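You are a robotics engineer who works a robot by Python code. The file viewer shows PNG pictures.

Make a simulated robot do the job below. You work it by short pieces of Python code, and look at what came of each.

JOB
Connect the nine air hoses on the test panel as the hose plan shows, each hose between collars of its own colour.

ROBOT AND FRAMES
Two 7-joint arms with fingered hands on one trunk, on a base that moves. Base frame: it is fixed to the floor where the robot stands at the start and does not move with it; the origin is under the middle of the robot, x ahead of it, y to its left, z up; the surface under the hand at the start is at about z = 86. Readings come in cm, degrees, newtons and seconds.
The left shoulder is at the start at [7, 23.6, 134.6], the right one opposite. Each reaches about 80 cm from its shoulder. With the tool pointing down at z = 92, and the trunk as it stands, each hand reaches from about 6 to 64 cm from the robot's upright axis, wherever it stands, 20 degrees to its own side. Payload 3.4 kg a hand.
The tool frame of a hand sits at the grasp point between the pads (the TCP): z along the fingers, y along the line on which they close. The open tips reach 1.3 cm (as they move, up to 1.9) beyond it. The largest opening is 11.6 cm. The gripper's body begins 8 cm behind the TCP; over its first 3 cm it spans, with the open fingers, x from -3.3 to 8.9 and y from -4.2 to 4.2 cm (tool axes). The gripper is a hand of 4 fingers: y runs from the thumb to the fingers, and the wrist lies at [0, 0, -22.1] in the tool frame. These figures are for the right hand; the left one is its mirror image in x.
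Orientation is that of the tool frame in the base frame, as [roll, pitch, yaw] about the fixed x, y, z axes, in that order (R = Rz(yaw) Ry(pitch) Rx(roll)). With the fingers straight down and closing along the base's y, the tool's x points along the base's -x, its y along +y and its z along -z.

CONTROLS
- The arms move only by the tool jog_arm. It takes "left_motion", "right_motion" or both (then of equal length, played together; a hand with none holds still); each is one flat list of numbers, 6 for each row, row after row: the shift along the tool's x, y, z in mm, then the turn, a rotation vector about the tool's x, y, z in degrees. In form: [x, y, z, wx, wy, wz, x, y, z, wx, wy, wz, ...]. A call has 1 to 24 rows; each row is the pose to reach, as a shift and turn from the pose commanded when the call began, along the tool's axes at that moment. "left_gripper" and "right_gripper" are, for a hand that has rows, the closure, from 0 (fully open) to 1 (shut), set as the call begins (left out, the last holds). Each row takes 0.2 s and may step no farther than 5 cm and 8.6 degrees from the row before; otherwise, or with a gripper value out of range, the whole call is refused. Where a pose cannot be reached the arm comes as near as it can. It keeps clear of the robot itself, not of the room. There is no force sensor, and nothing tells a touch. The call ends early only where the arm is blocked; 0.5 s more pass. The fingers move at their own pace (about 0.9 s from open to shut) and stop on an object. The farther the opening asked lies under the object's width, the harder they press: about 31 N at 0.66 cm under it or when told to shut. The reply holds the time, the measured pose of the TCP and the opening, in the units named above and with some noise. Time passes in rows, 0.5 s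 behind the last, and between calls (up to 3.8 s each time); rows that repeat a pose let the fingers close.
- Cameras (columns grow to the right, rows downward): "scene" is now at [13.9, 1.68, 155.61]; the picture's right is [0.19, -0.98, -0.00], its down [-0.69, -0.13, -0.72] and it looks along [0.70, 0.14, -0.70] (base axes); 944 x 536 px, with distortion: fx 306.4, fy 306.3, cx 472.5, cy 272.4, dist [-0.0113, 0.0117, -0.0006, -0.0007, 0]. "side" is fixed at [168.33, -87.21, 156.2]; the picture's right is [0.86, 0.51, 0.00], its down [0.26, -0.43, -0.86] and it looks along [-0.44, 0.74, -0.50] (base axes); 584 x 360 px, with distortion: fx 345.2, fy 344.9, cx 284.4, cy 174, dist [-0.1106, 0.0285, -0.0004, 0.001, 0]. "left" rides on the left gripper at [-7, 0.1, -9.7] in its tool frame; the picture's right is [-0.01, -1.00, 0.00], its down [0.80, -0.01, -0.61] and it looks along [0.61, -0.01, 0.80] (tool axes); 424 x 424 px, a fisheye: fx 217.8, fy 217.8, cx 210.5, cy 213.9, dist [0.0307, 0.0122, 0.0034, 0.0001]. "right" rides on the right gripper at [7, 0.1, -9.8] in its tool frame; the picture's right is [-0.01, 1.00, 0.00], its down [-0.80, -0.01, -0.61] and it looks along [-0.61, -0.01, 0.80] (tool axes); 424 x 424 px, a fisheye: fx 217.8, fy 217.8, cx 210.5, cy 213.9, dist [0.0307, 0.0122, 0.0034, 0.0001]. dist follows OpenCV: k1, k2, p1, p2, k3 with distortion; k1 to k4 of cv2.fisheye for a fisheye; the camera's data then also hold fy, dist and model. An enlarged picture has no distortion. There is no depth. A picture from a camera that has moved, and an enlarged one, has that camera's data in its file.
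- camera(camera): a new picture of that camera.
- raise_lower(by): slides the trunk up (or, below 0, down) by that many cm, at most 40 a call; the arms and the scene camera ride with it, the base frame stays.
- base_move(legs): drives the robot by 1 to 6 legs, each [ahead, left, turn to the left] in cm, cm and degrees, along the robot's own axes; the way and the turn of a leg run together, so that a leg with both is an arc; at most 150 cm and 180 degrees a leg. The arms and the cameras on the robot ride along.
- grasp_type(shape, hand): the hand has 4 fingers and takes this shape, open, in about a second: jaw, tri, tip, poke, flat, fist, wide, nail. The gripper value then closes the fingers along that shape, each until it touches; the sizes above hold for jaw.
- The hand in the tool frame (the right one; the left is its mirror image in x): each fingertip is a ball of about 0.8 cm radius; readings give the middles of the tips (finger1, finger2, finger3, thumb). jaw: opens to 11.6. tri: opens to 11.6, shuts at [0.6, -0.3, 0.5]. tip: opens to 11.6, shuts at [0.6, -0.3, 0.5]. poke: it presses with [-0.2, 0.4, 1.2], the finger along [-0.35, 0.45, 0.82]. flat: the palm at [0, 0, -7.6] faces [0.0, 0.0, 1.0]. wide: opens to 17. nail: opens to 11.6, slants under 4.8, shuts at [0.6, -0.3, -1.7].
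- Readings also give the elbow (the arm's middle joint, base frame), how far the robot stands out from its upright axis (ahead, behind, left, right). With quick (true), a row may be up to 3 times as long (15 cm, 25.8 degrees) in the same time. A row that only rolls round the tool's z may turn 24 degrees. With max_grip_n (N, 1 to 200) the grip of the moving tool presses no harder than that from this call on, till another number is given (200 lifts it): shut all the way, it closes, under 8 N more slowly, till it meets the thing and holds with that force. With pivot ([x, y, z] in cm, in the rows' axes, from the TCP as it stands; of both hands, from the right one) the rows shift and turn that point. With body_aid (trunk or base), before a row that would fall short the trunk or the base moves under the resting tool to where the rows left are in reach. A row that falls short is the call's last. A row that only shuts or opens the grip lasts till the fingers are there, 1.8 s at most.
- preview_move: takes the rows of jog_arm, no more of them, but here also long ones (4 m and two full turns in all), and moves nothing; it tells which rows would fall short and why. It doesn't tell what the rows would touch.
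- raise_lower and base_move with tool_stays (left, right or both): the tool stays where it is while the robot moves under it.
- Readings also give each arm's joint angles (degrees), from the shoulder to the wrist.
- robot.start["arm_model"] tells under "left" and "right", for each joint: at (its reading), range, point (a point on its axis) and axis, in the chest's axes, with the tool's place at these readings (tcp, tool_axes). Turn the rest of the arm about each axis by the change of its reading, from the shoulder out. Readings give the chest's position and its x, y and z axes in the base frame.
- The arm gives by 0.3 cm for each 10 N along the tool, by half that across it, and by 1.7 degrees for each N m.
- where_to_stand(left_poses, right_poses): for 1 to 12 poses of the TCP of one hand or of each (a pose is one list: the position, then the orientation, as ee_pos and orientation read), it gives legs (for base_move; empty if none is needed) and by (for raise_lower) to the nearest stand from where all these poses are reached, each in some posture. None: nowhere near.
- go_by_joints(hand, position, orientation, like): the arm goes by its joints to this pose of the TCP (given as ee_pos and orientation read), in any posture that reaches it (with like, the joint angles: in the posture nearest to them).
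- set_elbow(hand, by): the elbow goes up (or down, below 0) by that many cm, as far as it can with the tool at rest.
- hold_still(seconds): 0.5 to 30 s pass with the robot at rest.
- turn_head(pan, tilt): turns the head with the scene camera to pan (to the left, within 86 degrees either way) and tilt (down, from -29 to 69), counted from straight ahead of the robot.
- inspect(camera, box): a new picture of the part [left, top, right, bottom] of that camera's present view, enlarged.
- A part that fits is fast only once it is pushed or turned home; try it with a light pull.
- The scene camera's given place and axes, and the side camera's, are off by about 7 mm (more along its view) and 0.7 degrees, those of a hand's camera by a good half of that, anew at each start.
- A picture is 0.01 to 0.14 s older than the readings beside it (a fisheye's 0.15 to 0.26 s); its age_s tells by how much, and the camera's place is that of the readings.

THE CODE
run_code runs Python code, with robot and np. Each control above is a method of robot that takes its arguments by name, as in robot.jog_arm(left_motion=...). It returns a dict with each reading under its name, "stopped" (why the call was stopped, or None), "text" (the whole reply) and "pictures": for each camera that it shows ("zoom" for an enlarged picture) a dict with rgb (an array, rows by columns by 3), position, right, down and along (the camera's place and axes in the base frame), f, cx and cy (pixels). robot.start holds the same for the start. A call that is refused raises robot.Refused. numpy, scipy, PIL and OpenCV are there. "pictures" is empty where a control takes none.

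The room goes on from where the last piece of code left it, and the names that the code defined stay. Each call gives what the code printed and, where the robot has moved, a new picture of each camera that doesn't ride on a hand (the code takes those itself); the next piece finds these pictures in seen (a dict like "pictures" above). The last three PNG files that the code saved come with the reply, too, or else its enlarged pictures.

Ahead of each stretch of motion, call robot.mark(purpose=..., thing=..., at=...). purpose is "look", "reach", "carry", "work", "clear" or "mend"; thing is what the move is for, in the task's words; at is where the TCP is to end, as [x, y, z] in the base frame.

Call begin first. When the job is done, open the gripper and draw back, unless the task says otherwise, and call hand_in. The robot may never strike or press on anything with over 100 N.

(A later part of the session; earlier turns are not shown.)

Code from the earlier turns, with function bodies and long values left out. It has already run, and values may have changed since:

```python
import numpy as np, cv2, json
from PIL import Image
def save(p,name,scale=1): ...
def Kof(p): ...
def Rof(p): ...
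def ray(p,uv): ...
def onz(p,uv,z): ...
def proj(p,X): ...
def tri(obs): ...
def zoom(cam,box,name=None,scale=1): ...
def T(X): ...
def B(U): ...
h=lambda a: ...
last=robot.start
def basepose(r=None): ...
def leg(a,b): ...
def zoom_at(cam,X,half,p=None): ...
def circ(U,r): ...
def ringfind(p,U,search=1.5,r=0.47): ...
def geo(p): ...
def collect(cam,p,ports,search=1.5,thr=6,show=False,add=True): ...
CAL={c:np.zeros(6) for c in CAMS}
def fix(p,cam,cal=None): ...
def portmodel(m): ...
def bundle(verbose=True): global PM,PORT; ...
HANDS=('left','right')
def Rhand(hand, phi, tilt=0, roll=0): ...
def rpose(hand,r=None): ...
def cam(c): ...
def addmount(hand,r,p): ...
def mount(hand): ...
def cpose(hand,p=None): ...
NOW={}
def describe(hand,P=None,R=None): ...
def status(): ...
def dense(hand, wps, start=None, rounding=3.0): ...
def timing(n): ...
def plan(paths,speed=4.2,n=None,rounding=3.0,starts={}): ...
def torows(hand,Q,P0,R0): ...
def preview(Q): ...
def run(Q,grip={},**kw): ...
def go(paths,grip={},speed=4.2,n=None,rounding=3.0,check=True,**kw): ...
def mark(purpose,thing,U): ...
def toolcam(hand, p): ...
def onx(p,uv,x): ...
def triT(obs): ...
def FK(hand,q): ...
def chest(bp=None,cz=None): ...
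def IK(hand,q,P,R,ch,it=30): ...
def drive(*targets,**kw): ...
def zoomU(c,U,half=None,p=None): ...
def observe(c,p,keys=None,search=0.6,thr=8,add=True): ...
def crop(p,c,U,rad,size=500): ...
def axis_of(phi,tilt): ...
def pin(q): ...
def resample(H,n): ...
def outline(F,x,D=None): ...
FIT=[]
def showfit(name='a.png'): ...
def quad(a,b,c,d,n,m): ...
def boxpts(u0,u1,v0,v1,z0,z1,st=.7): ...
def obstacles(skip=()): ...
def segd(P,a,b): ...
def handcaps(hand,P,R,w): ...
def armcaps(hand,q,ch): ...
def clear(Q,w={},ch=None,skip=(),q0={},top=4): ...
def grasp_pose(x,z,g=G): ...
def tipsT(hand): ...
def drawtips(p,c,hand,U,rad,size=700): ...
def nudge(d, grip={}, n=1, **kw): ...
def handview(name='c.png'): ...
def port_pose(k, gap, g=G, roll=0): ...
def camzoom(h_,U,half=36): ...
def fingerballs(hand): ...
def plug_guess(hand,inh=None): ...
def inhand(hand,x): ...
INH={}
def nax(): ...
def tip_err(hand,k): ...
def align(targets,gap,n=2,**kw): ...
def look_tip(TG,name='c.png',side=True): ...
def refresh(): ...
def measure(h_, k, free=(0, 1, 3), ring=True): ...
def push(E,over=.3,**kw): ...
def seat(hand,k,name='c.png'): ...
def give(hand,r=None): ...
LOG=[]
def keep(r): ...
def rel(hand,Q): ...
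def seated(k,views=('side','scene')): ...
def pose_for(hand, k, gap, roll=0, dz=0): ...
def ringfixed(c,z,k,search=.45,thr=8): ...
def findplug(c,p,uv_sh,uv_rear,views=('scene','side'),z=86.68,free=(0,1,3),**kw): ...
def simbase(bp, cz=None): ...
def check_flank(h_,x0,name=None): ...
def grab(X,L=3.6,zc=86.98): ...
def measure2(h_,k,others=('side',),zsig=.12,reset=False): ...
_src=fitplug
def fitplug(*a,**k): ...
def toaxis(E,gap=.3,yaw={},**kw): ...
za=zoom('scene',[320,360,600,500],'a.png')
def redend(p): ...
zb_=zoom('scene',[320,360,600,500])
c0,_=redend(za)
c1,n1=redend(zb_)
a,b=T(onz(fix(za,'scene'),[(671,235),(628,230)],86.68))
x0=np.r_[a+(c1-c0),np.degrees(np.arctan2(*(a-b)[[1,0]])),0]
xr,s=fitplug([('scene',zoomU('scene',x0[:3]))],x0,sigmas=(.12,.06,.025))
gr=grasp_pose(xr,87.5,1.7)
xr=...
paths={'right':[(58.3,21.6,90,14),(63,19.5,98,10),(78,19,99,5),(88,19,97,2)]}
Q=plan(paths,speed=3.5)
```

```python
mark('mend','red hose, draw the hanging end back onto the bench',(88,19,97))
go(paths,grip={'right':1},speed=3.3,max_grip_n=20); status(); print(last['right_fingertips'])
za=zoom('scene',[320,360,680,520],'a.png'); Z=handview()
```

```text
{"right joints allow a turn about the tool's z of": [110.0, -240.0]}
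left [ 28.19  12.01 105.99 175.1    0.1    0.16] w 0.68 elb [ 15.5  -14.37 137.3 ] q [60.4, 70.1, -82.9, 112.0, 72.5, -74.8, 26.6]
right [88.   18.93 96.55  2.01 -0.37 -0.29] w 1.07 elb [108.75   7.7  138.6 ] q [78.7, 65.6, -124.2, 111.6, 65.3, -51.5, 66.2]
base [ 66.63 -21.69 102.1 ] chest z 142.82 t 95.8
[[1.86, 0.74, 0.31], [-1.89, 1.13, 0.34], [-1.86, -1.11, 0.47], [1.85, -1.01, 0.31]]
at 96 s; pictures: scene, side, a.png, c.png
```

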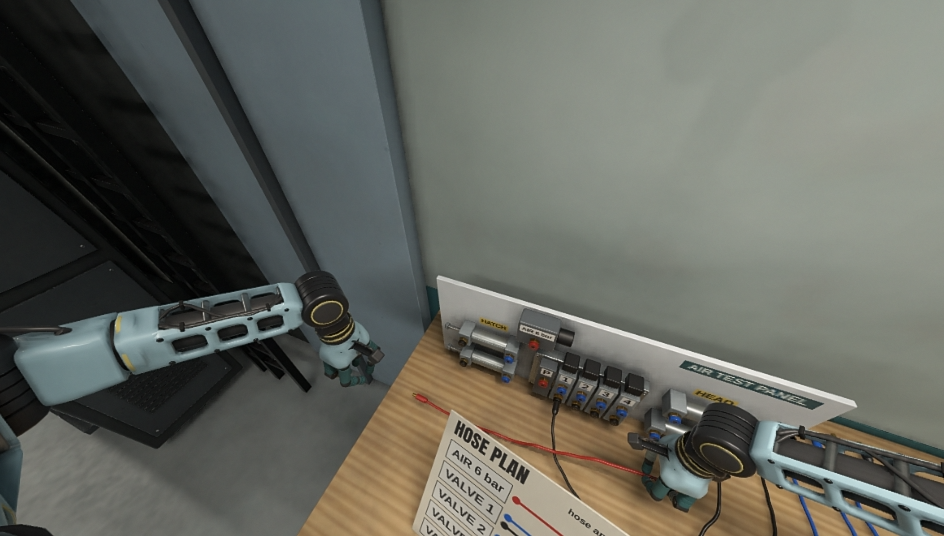

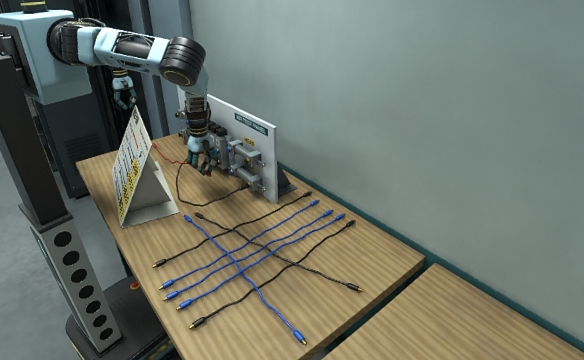

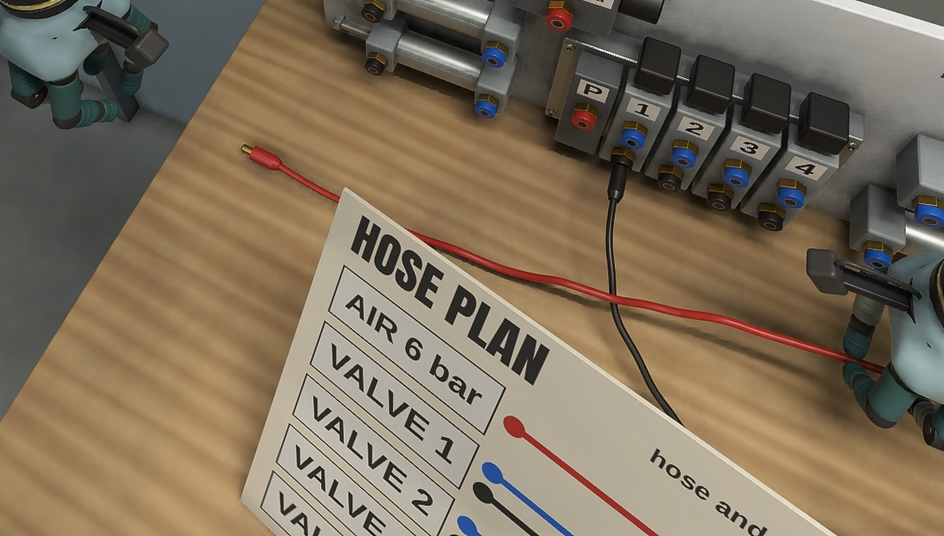

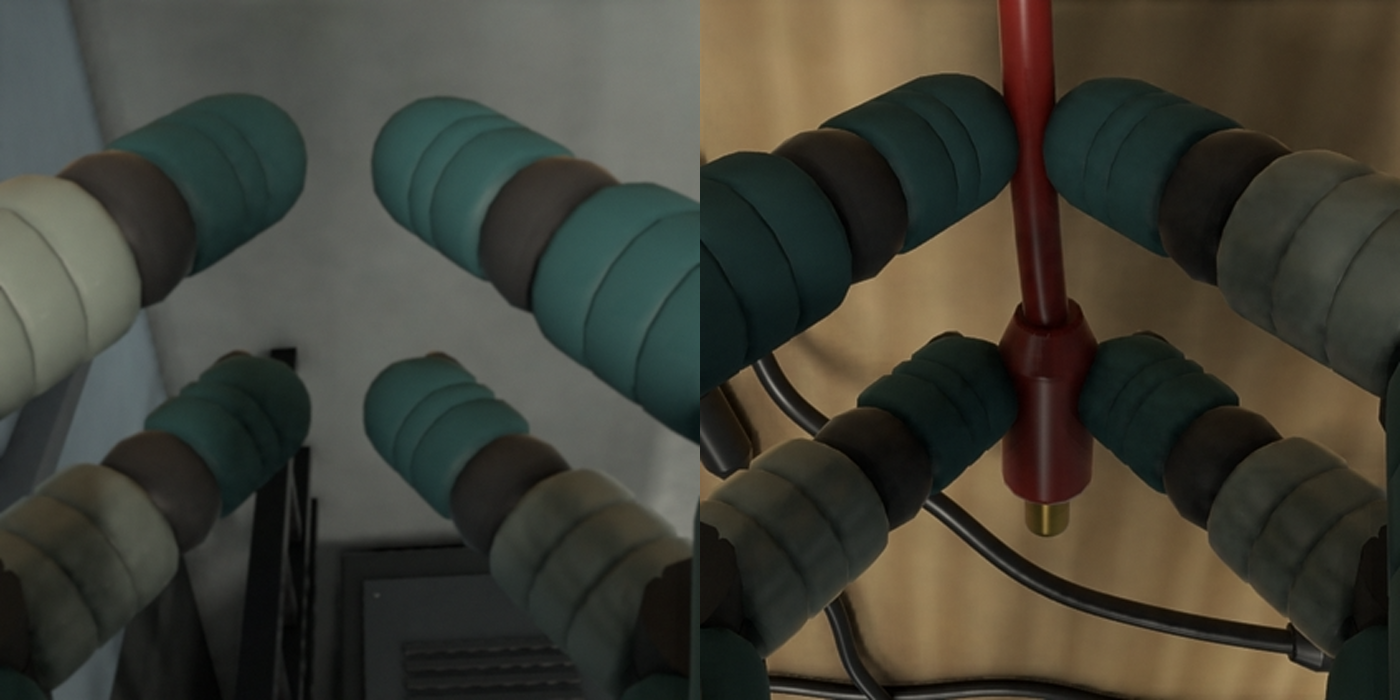

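```python
CAL['left'][1]-=.09; CAL['right'][1]+=.12
xl=findplug('scene',za,(253,152),(282,166),views=('scene',))
gl=grasp_pose(xl,87.5,1.7)
paths={'left':[np.r_[gl[:2],93,gl[3]],gl]}
clear(plan(paths),w={'left':2.7})
mark('mend','red hose, dropped',gl)
go(paths,grip={'left':.77}); status()
xl=check_flank('left',xl); showfit(); print(last['right_fingertips'])
```

```text
[ 35.37  18.04  86.68 181.48   0.  ] 0.35
left/link/BOLTk 4.1@6; left/tip/BOLTk 4.4@6; left/link/caps 5.4@7; left/tip/caps 5.6@7; left/cam/sign 9.1@3; left/wrist/sign 9.3@5; both// 31.9@5 | n 8
{"left joints allow a turn about the tool's z of": [210.0, -180.0]}
left [ 39.01  18.02  87.78 181.32   0.06  -0.02] w 2.66 elb [ 25.61  -4.16 126.15] q [48.2, 32.9, -89.3, 73.3, 59.8, -60.0, 37.7]
right [88.13 18.93 96.61  2.01 -0.42 -0.34] w 1.07 elb [108.84   7.75 138.67] q [78.8, 65.8, -124.2, 111.8, 65.3, -51.6, 66.1]
base [ 66.63 -21.69 102.1 ] chest z 142.72 t 98.6
left plug [ 35.17  18.62  86.68 177.75   0.  ] 0.31 in hand [3.78 0.62 1.06] yaw -3.6
[[1.86, 0.74, 0.31], [-1.89, 1.13, 0.34], [-1.86, -1.11, 0.47], [1.85, -1.01, 0.31]]
at 99 s; pictures: scene, side, a.png
```

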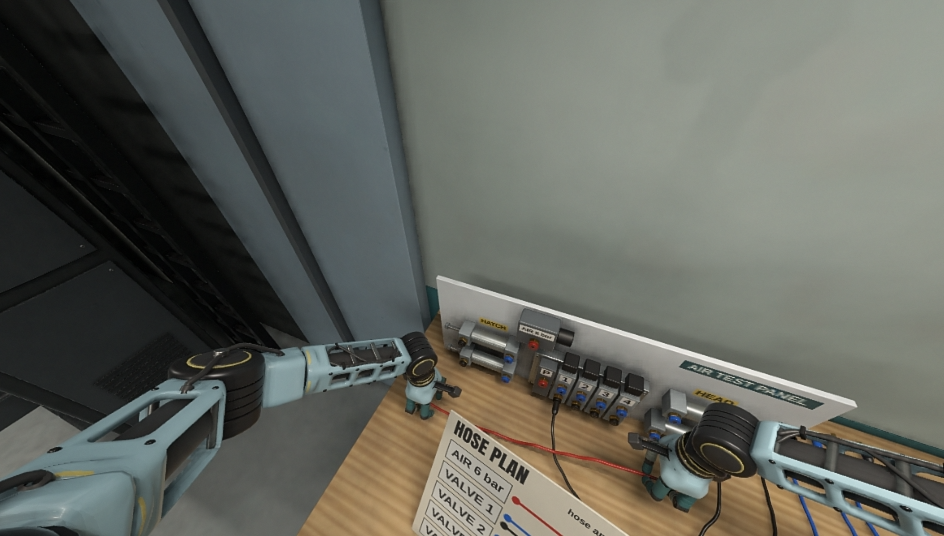

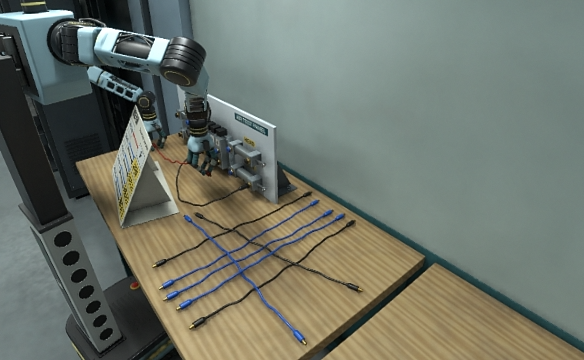

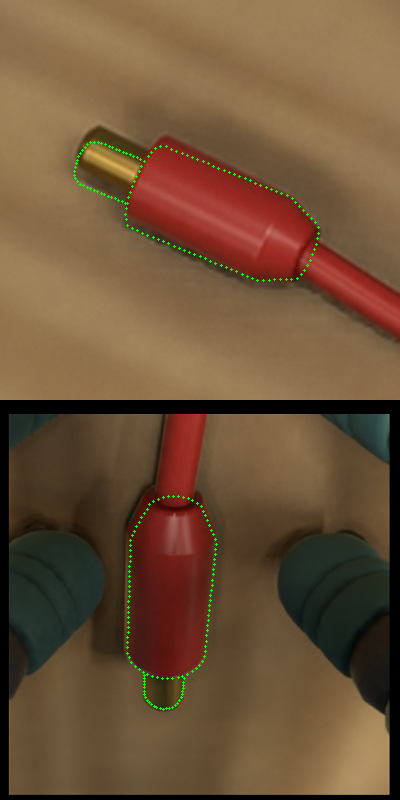

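```python
def fitbest(views,x0,free=(0,1,3),**kw):
    x,s=fitplug(views,x0,free=free,sigmas=(.14,.07),**kw); FIT.pop(); best=None
    for base in (x,np.array(x0,float)):
        for dl,dy in ((0,0),(.15,5),(-.15,-5),(.15,0),(-.15,0)):
            y=base.copy(); y[:3]+=dl*axis_of(y[3]+90,0); y[3]+=dy
            y,s=fitplug(views,y,free=free,sigmas=(.04,.02),**kw); im=FIT.pop()
            if best is None or s>best[1]: best=(y,s,im)
    FIT.append(best[2]); best[0][3]%=360; return best[:2]
def check_flank(h_,x0):
    x0=np.array(x0,float)
    x,s=fitbest([(h_,zoomU(h_,x0[:3]-axis_of(x0[3],0),46))],x0,occl=fingerballs(h_))
    P,R=NOW[h_+'c']; sI=R.T@(x[:3]-P)
    print(h_,'plug',x,s,'in hand',sI,'yaw %.1f'%((x[3]-describe(h_)[3]+180)%360-180)); return x
def findplug(c,p,uv_sh,uv_rear,views=('scene','side'),z=86.68,free=(0,1,3),**kw):
    q=fix(p,c); a,b=T(onz(q,[uv_sh,uv_rear],z)); x0=np.r_[a,np.degrees(np.arctan2(*(a-b)[[1,0]])),0]
    x,s=fitbest([(v,zoomU(v,a,None if v not in HANDS else 40)) for v in views],x0,free=free,**kw); print(x,s); return x
refresh(); xl=check_flank('left',xl); showfit()
grab({'left':xl})
INH['right']=(np.array([-3.65,.1,.8]),np.array([-1.,0,0]))
pr=pose_for('right','P',0.8)
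paths={'right':[(75,19.5,99.5,45),np.r_[pr[:3]-1.4*nax()+[1,0,0],85],pr],'left':[(38.5,18.4,91,178),(35,17,104,172)]}
clear(plan(paths),w={'left':1,'right':1})
mark('carry','red hose to P',pr)
go(paths,grip={'left':1},speed=3.8,max_grip_n=20); status(); print(last['left_fingertips'],last['right_fingertips'])
```

```text
left plug [ 35.23  18.63  86.68 178.12   0.  ] 0.25 in hand [3.73 0.62 1.06] yaw -3.2
left [ 38.88  18.25  87.22 178.25   0.25   0.05] [[-1.94, 0.74, 0.23], [1.94, 1.14, 0.4], [1.85, -1.29, 0.43], [-1.8, -0.94, 0.3]]
right/link/4b 2.8@3; right/tip/P 2.9@13; right/tip/1b 3.0@13; right/tip/4b 3.0@3; right/cam/sign 5.1@10; left/cam/sign 8.3@10; both// 17.0@13 | n 14
{"left joints allow a turn about the tool's z of": [200.0, -140.0], "right joints allow a turn about the tool's z of": [180.0, -160.0]}
left [ 34.68  17.16 103.4  171.78  -0.54  -0.43] w 1.1 elb [ 18.55  -7.6  134.01] q [61.6, 53.5, -85.4, 102.2, 69.4, -75.3, 30.2]
right [64.12 22.19 98.7  90.03  0.11 -0.01] w 1.07 elb [ 89.77  16.97 136.85] q [80.6, 20.6, -118.0, 89.4, 79.9, -58.9, -4.0]
base [ 66.63 -21.69 102.1 ] chest z 142.58 t 104.5
[[-1.9, 0.69, 0.17], [1.94, 1.14, 0.4], [1.93, -1.17, 0.42], [-1.95, -0.92, 0.35]] [[1.86, 0.74, 0.31], [-1.89, 1.13, 0.34], [-1.86, -1.11, 0.47], [1.85, -1.01, 0.31]]
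at 105 s; pictures: scene, side, a.png
```

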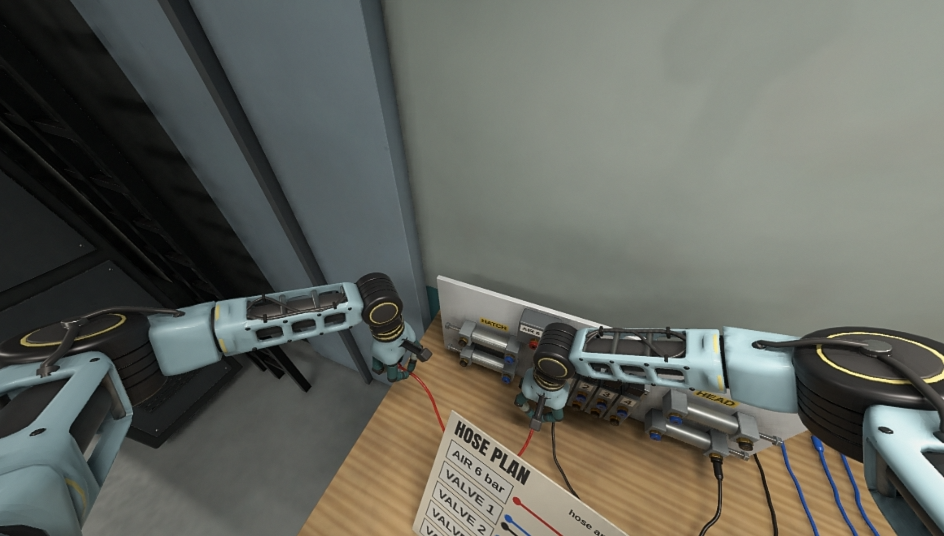

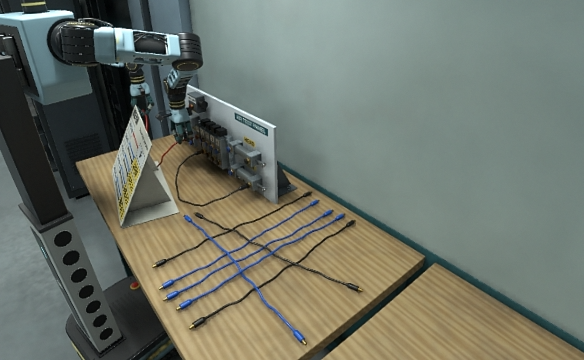

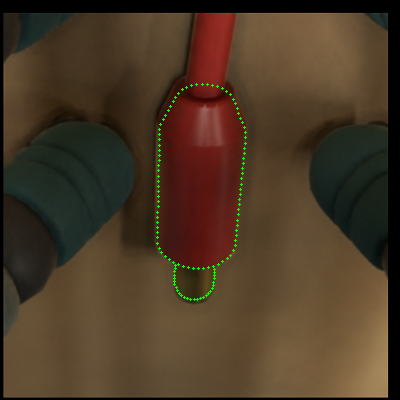

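```python
refresh(); e=measure2('right','P',reset=True); showfit(); Z=handview()
```

```text
right P err [ 0.14 -0.62  0.16] (hand cam only [ 0.14 -0.4   0.02] ) yaw -0.8 tilt -2.6 fit 0.23 ringoff [0.11 0.06 0.07] inhand [-3.59 -0.05  0.6 ]
at 106 s; pictures: a.png, c.png
```

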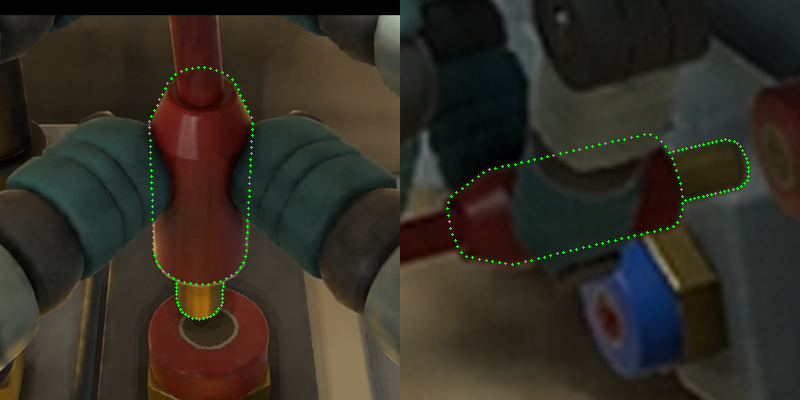

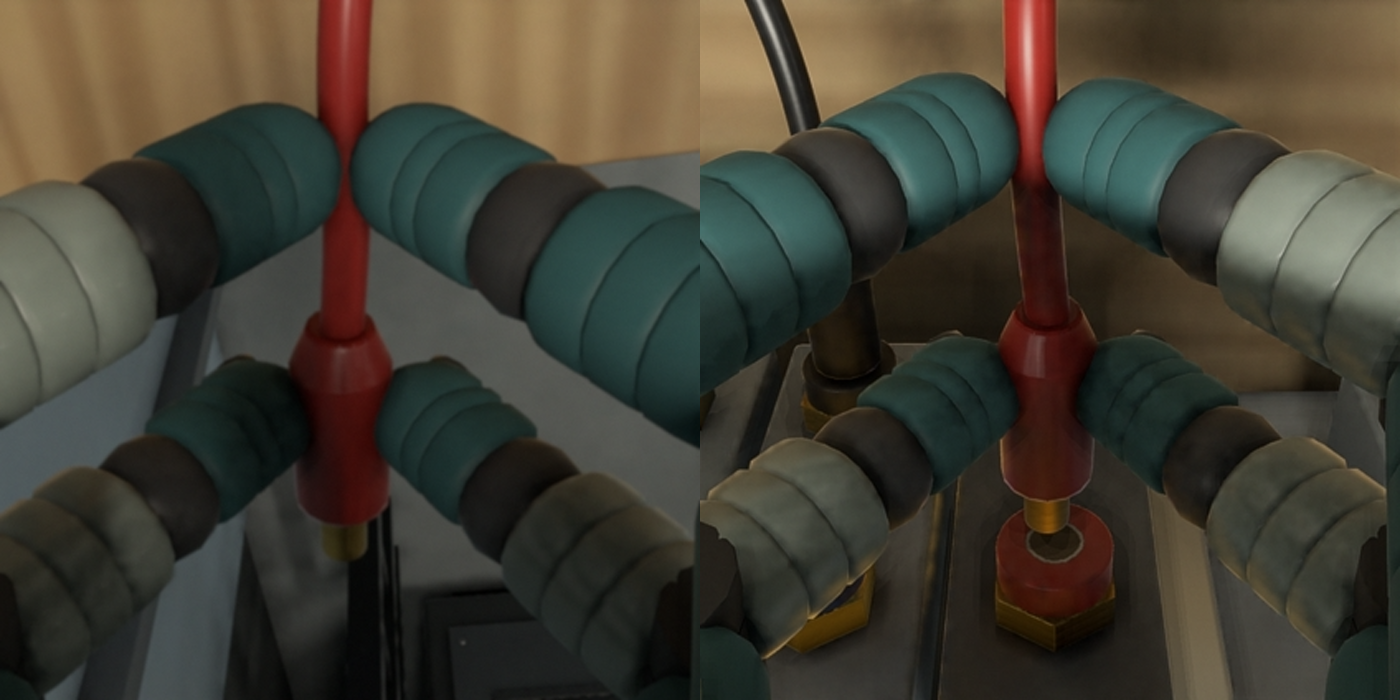

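```python
def insert(E,over=.2,zb=-.05):
    d={}; n=nax(); P0={h_:NOW[h_][0].copy() for h_ in E}; tot={}
    for h_,e in E.items():
        gap=-e@n; lat=-(e+gap*n)+[0,0,zb]; tot[h_]=gap+1.1+over
        s=[max(0,gap-.6),max(0,gap-.25),gap+.1,gap+.45,gap+.8,gap+1.1,tot[h_]]
        d[h_]=[lat+t*n for t in s]
    nudge(d)
    for h_ in E:
        mv=NOW[h_][0]-P0[h_]; print(h_,'moved',mv,'asked',d[h_][-1],last[h_+'_fingertips']); SHORT[h_]=tot[h_]-mv@n
SHORT={}
def pulltest(TG,pull=.5):
    V0={h_:seat(h_,k) for h_,k in TG.items()}; P0={h_:NOW[h_][0].copy() for h_ in TG}
    nudge({h_:[-nax()*t for t in (pull*.55,pull)] for h_ in TG})
    for h_ in TG: print(h_,'moved under pull',NOW[h_][0]-P0[h_],last[h_+'_fingertips'])
    Image.fromarray(np.vstack([np.hstack([V0[h_]['rgb'],seat(h_,k)['rgb']]) for h_,k in TG.items()])).save('c.png')
def seats(TG):
    Image.fromarray(np.hstack([seat(h_,k)['rgb'] for h_,k in TG.items()])).save('c.png')
mark('work','red hose into P',pose_for('right','P',-1.1))
insert({'right':e}); seats({'right':'P'})
```

```text
right moved [-0.21  0.83 -0.31] asked [-0.14  1.92 -0.21] [[1.86, 0.74, 0.31], [-1.89, 1.13, 0.34], [-1.86, -1.11, 0.47], [1.85, -1.01, 0.31]]
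at 108 s; pictures: scene, side, c.png
```

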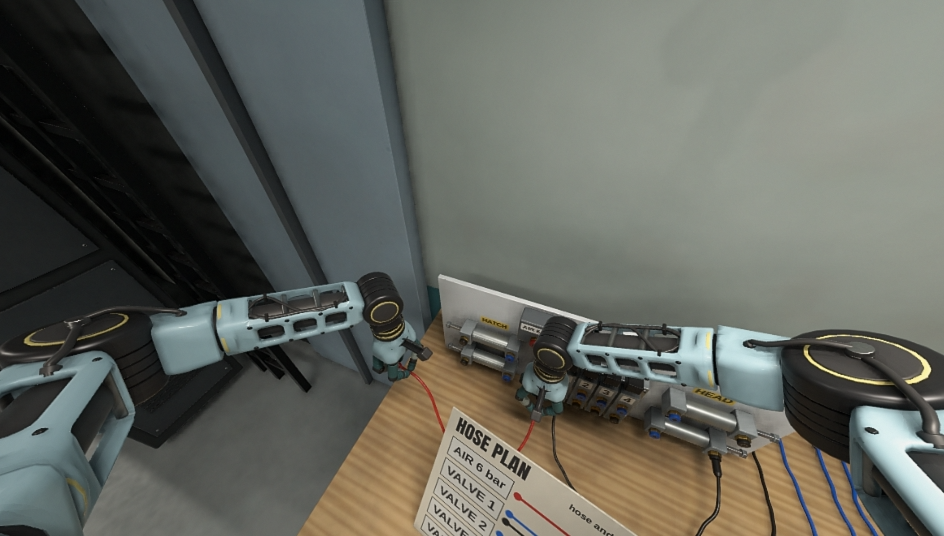

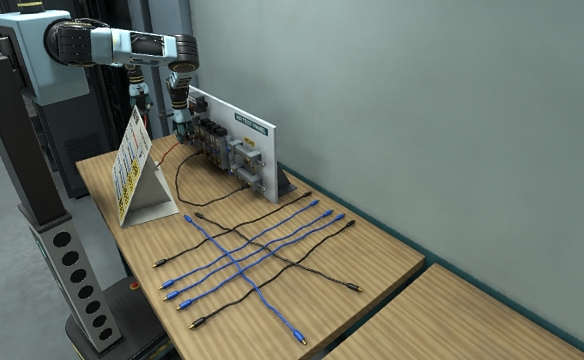

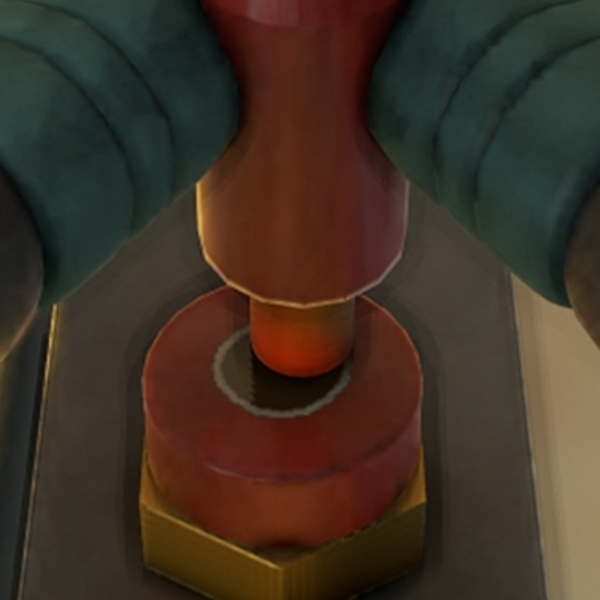

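```python
mark('mend','red hose into P',pose_for('right','P',.3))
nudge({'right':[-nax()*.9,-nax()*1.45+[.05,0,.05],-nax()*1.55+[.1,0,.12]]}); status(); print(last['right_fingertips'])
```

```text
left [ 34.72  17.16 103.39 171.77  -0.56  -0.43] w 1.1 elb [ 18.48  -7.77 134.01] q [61.6, 53.5, -85.4, 102.3, 69.4, -75.2, 30.2]
right [64.   22.8  98.45 89.99  0.12 -0.06] w 0.97 elb [ 89.43  17.11 136.43] q [79.8, 20.5, -117.3, 87.8, 79.9, -59.1, -5.3]
base [ 66.63 -21.67 102.1 ] chest z 142.66 t 109.0
[[1.86, 0.74, 0.31], [-1.89, 1.13, 0.34], [-1.86, -1.11, 0.47], [1.9, -1.15, 0.37]]
at 109 s; pictures: scene, side
```

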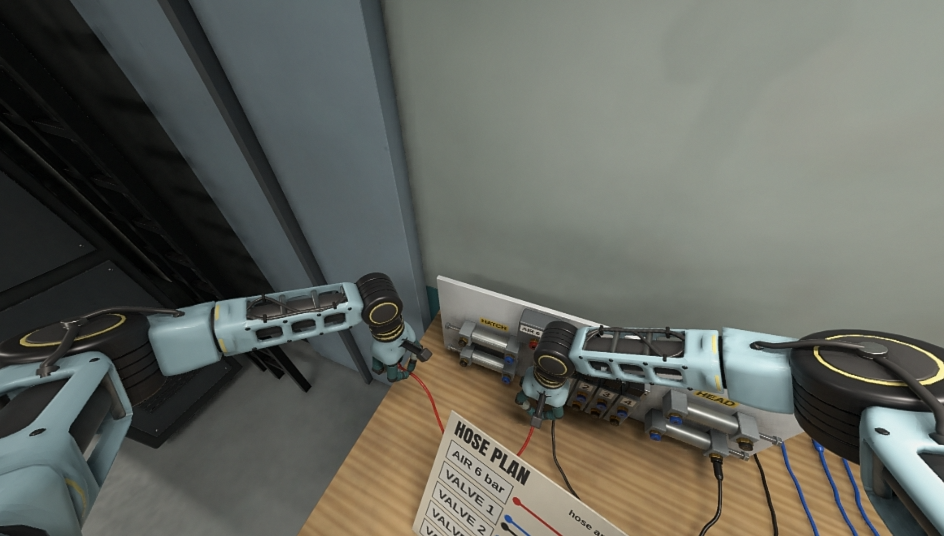

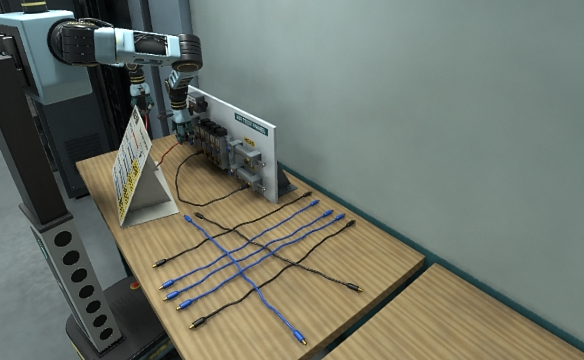

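```python
refresh(); e=measure2('right','P'); showfit(); look_tip({'right':'P'})
```

```text
right P err [0.04 0.22 0.  ] (hand cam only [ 0.04  0.22 -0.02] ) yaw 0.4 tilt 5.3 fit 0.17 ringoff [0.06 0.07 0.07] inhand [-3.92 -0.06  0.75]
at 109 s; pictures: a.png, c.png
```

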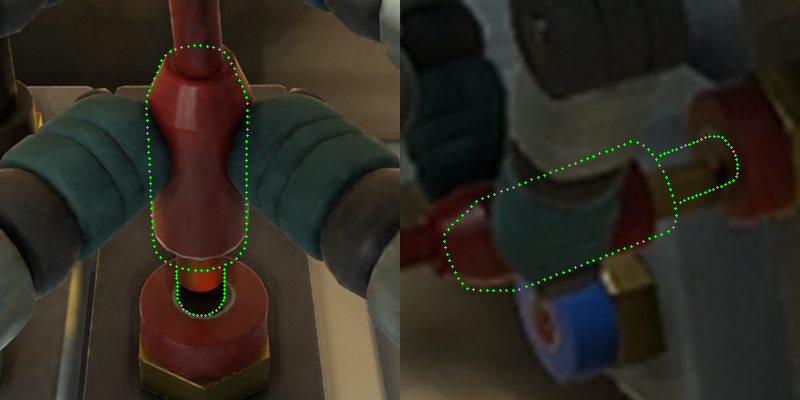

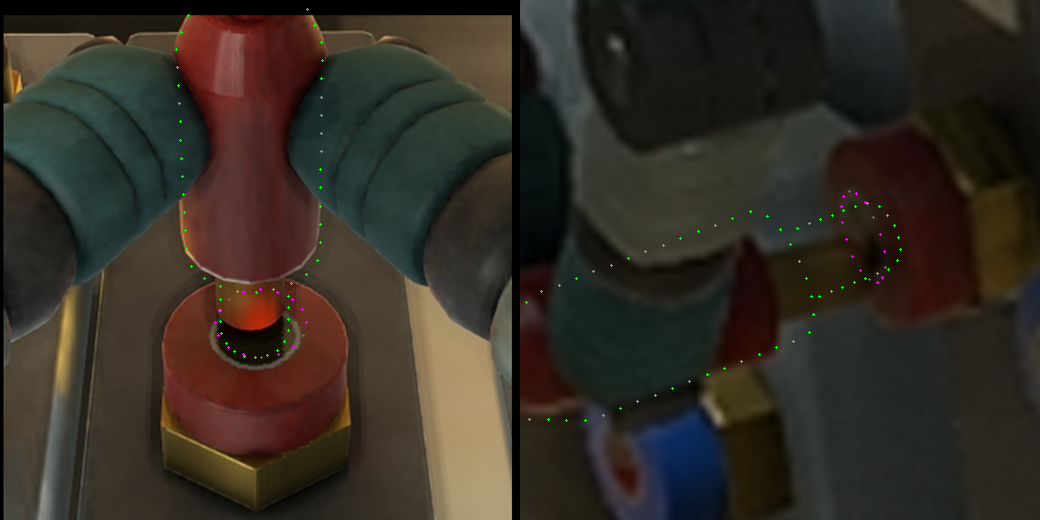

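```python
def tipviews(h_,k,others=('side',)):
    U=PORT[k]-nax()*.9; V=[]
    for c in (h_,)+tuple(others):
        z=zoomU(c,U,36 if c in HANDS else None)
        if c==h_: z,off=ringfixed(c,z,k,.3); print('ringoff',off)
        V.append((c,crop(z,c,U,2.2,600)))
    return V
V=tipviews('right','P')
def drawfit(V,x,k,name='c.png'):
    ims=[]
    for c,v in V:
        F=pin(fix(v,c)); im=np.clip((v['rgb']/255.)**.7*255,0,255).astype(np.uint8); P,N,w=outline(F,x)
        for p_,w_ in zip(P[::2],w[::2]):
            if w_>.3: cv2.circle(im,(int(round(p_[0])),int(round(p_[1]))),1,(0,255,0),-1)
        for p_ in F(T(circ(PORT[k],.47)))[::3]: cv2.circle(im,(int(round(p_[0])),int(round(p_[1]))),1,(255,0,255),-1)
        ims.append(im)
    Image.fromarray(np.hstack(ims)).save(name)
x0=np.r_[PORT['P']+[.04,-1.25,-.2],90.2,-1]
x,s=fitplug(V,x0,free=(0,1,2,4),sigmas=(.025,.02),rad=2.6,occl=fingerballs('right'),prior=(x0,np.array([.3,.3,.3,3,4]))); FIT.clear()
print(x[:3]+1.2*axis_of(*x[3:])-PORT['P'],x[3:],s,inhand('right',x)); drawfit(V,x,'P')
```

```text
ringoff [0.06 0.07 0.08]
[ 0.06 -0.04 -0.25] [90.2  -2.18] 0.16 (array([-3.61, -0.04,  0.85]), array([-1.  ,  0.  ,  0.04]))
at 109 s; pictures: c.png
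```

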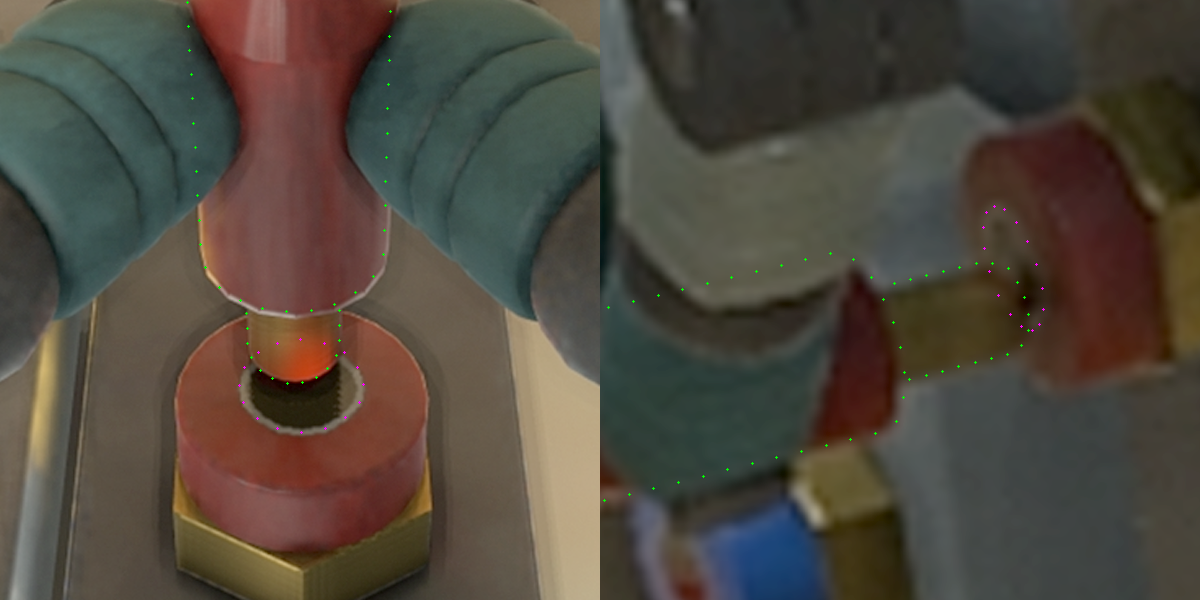

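```python
zs_=zoomU('side',PORT['P'])
for e_,tl in (((0.14,-0.62,0.16),-2.6),((0.33,-0.85,-0.32),-1.8),((.06,-.04,-.25),-2.2)):
    tip=PORT['P']+e_; v=crop(zs_,'side',tip-2.2*axis_of(90,tl),2.8,400); F=pin(fix(v,'side')); print(e_,F(np.array([tip,PORT['P']]))+[400,0])
Z=handview()
for k in ('P','1b','2b','AIR','3b','4b'): print(k,observe('side',zs_,[k],search=.4,thr=4,add=False))
```

```text
(0.14, -0.62, 0.16) [[745.71 165.63]
 [783.15 161.42]]
(0.33, -0.85, -0.32) [[745.53 163.25]
 [787.32 119.32]]
(0.06, -0.04, -0.25) [[745.26 164.49]
 [743.58 146.15]]
P {}
1b {}
2b {'2b': ([0.01, 0.02], 6)}
AIR {}
3b {'3b': ([0.02, 0.01], 7)}
4b {'4b': ([0.02, 0.02], 7)}
at 109 s; pictures: c.png
```

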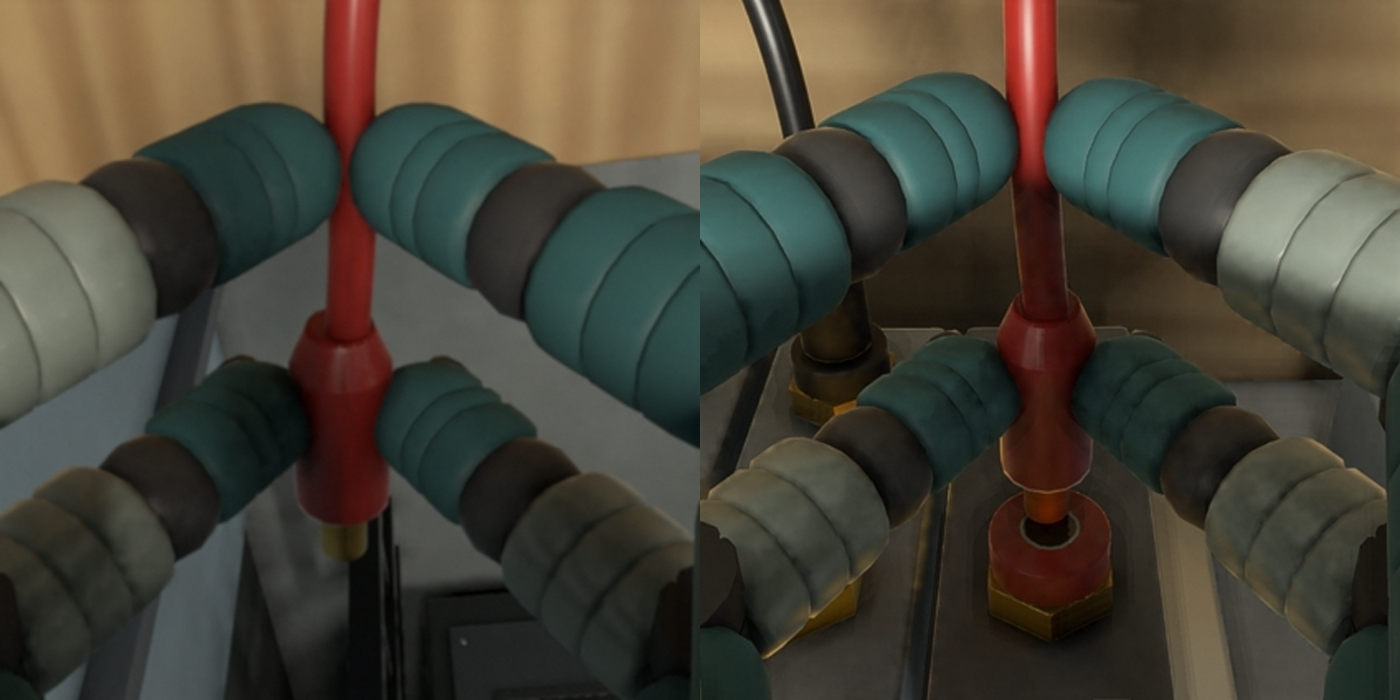

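```python
INH['right']=inhand('right',x)
def measure3(h_,k,others=('side',),e0=None,name='c.png'):
    # close-range refit from a predicted pose, small search only
    V=tipviews(h_,k,others)
    if e0 is None: x0=plug_guess(h_,INH[h_])
    else:
        x0=plug_guess(h_,INH[h_]); x0[:3]=PORT[k]+e0-1.2*axis_of(*x0[3:])
    best=None
    for d in ([0,0,0],[.1,0,0],[-.1,0,0],[0,.1,.1],[0,-.1,-.1],[0,.12,-.1],[0,-.12,.1]):
        x,s=fitplug(V,x0+np.r_[d,0,0],free=(0,1,2),sigmas=(.025,.018),rad=2.6,occl=fingerballs(h_),prior=(x0,np.array([.3,.3,.25,3,4]))); FIT.pop()
        if best is None or s>best[1]: best=(x,s)
    x,s=best; e=x[:3]+1.2*axis_of(*x[3:])-PORT[k]
    print(h_,k,'err',e,'predicted',x0[:3]+1.2*axis_of(*x0[3:])-PORT[k],s); drawfit(V,x,k,name); return e
def fitplug(*a,**k):
    return _src(*a,**k)
nudge({'right':[[-.02,-.15,.1],[-.05,-.2,.25]]})
```

```text
at 110 s; pictures: scene, side
```

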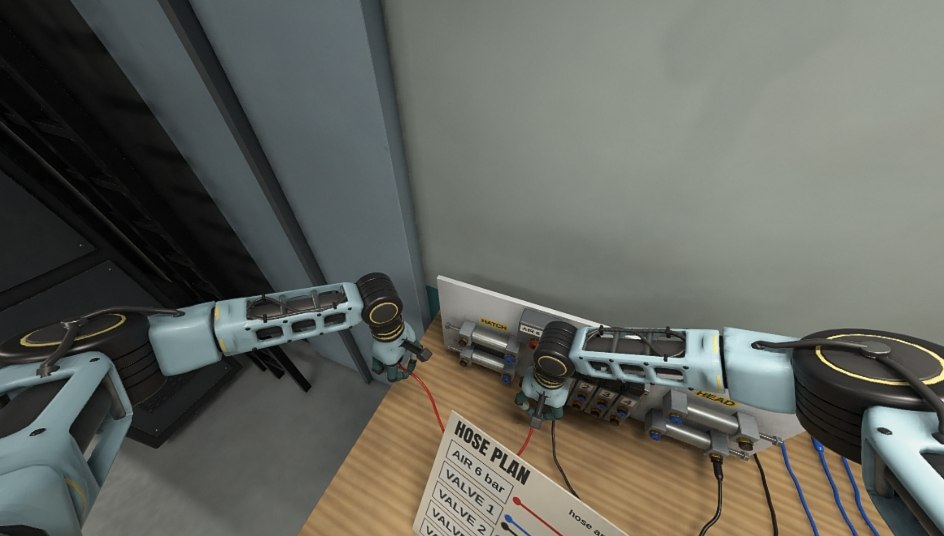

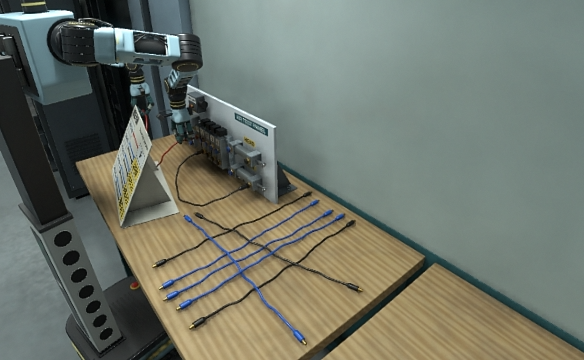

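```python
refresh(); e=measure3('right','P')
```

```text
ringoff [ 0.1  -0.01 -0.02]
right P err [-0.02 -0.35 -0.1 ] predicted [ 0.07 -0.32 -0.06] 0.16
at 110 s; pictures: c.png
```

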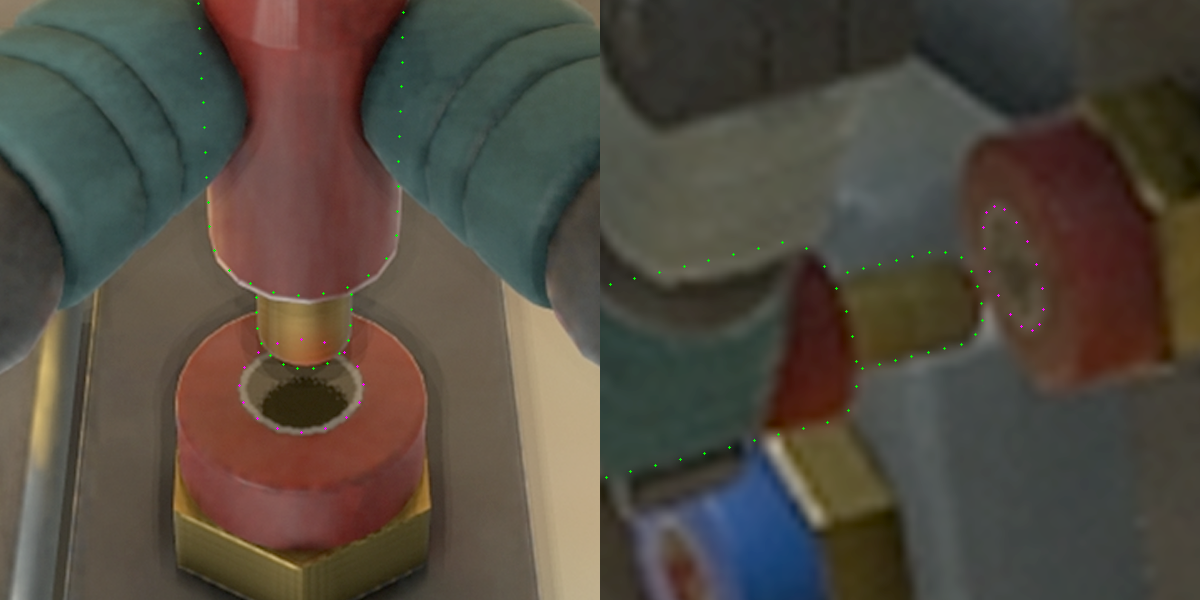

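```python
def enter(E,depth=.42):
    d={}; n=nax(); P0={h_:NOW[h_][0].copy() for h_ in E}
    for h_,e in E.items():
        gap=-e@n; lat=-(e+gap*n)
        d[h_]=[lat+t*n for t in (max(0,gap-.3),gap+.05,gap+depth)]; ENT[h_]=(P0[h_],e)
    nudge(d)
    for h_ in E: print(h_,'moved',NOW[h_][0]-P0[h_],'asked',d[h_][-1],last[h_+'_fingertips'])
ENT={}
mark('work','red hose into P',pose_for('right','P',-1.1))
enter({'right':e+[0,0,-.02]}); seats({'right':'P'})
```

```text
right moved [0.08 0.58 0.16] asked [0.02 0.77 0.12] [[1.94, 0.89, 0.36], [-1.92, 1.29, 0.46], [-1.93, -1.11, 0.47], [1.86, -0.98, 0.45]]
at 111 s; pictures: scene, side, c.png
```

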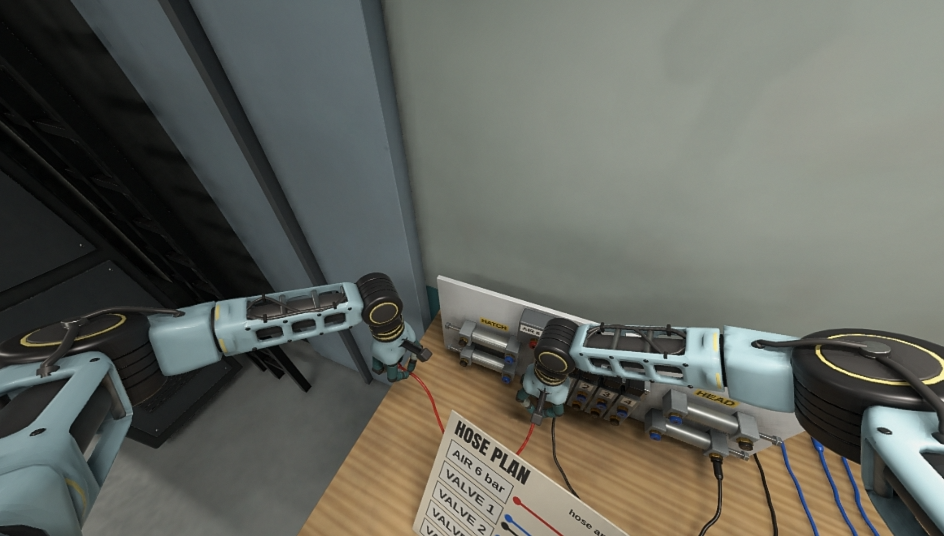

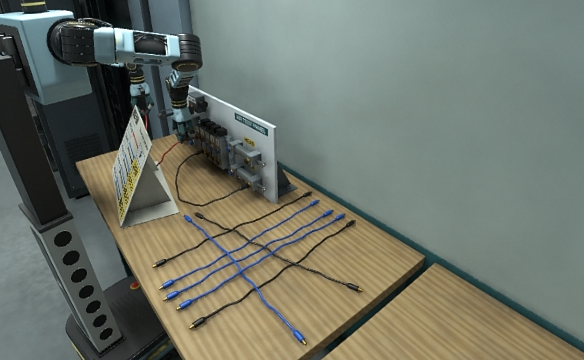

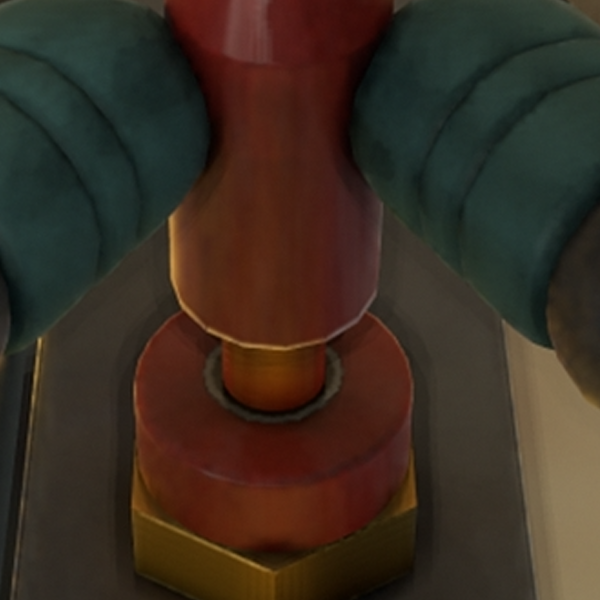

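```python
def home(D):
    P0={h_:NOW[h_][0].copy() for h_ in D}
    nudge({h_:[nax()*t*f for f in (.35,.7,.9,1)] for h_,t in D.items()})
    for h_ in D: print(h_,'moved',NOW[h_][0]-P0[h_],'asked',D[h_],last[h_+'_fingertips'])
home({'right':1.08}); seats({'right':'P'})
```

```text
right moved [-0.19  0.94  0.16] asked 1.08 [[1.94, 0.89, 0.36], [-1.93, 1.13, 0.41], [-1.93, -1.11, 0.47], [1.86, -0.98, 0.45]]
at 113 s; pictures: scene, side, c.png
```

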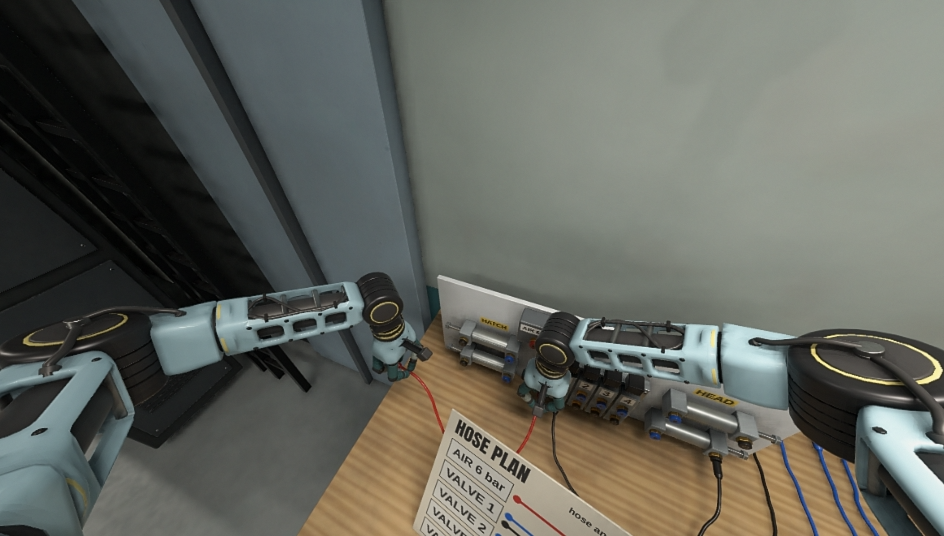

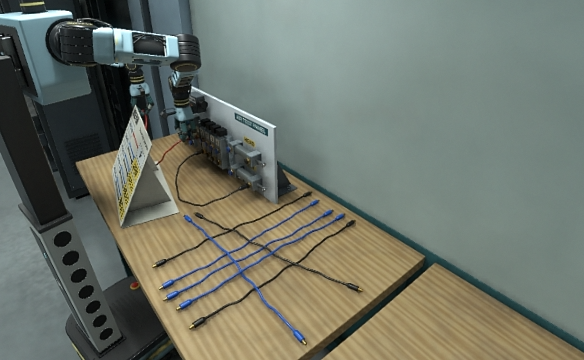

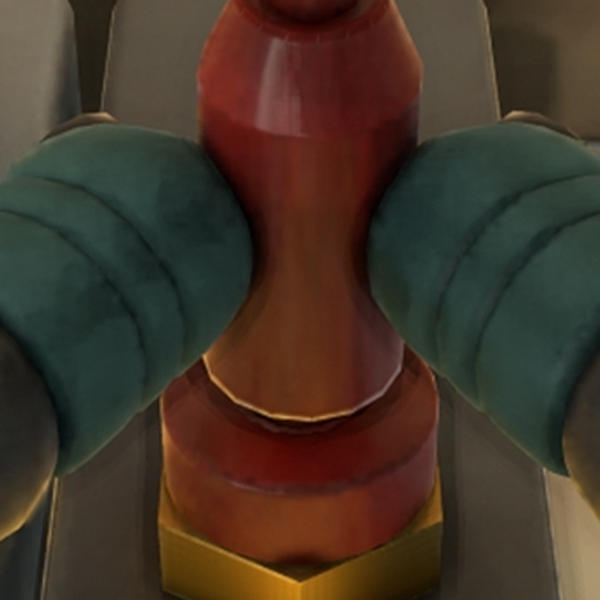

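```python
refresh(); status()
V=tipviews('right','P'); x=plug_guess('right',INH['right']); x[:3]=PORT['P']-.1*nax(); x[3:]=90.2,0; drawfit(V,x,'P','b.png'); seats({'right':'P'}); Z=handview('a.png')
for r in LOG[-7:]: print(r['time_s'],T(r['right_ee_pos']),give('right',r),np.array(r['chest axes'])[2],r['chest position'])
```

```text
left [ 34.69  17.02 103.37 171.72  -0.55  -0.44] w 1.1 elb [ 18.65  -7.72 134.05] q [61.7, 53.2, -85.4, 101.7, 69.6, -75.2, 30.0]
right [63.9  24.04 98.96 89.97 -0.15 -0.11] w 0.81 elb [ 89.27  17.17 136.82] q [79.6, 20.0, -115.9, 84.3, 82.1, -60.1, -9.2]
base [ 66.63 -21.7  102.1 ] chest z 142.57 t 112.7
ringoff None
100.1 [88.18 18.8  96.67] [-0.01  0.18 -0.13] [0. 0. 1.] [55.19, -42.89, 142.86]
104.5 [64.11 22.05 98.76] [-0.14  0.05  0.08] [-0.  0.  1.] [55.18, -42.55, 142.58]
107.9 [63.92 23.   98.42] [ 0.03  0.1  -0.07] [-0. -0.  1.] [54.8, -43.31, 142.62]
109.0 [63.96 22.77 98.39] [-0.09  0.24 -0.13] [-0.  0.  1.] [54.95, -42.54, 142.66]
110.1 [63.98 22.54 98.69] [ 0.03  0.27 -0.1 ] [-0.  0.  1.] [54.95, -42.55, 142.66]
111.3 [64.05 23.1  98.85] [ 0.07  0.3  -0.09] [-0.  0.  1.] [54.95, -42.63, 142.71]
112.7 [63.9  23.95 99.03] [-0.07  0.02  0.08] [-0.  0.  1.] [54.92, -42.77, 142.57]
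at 113 s; pictures: b.png, c.png, a.png
```

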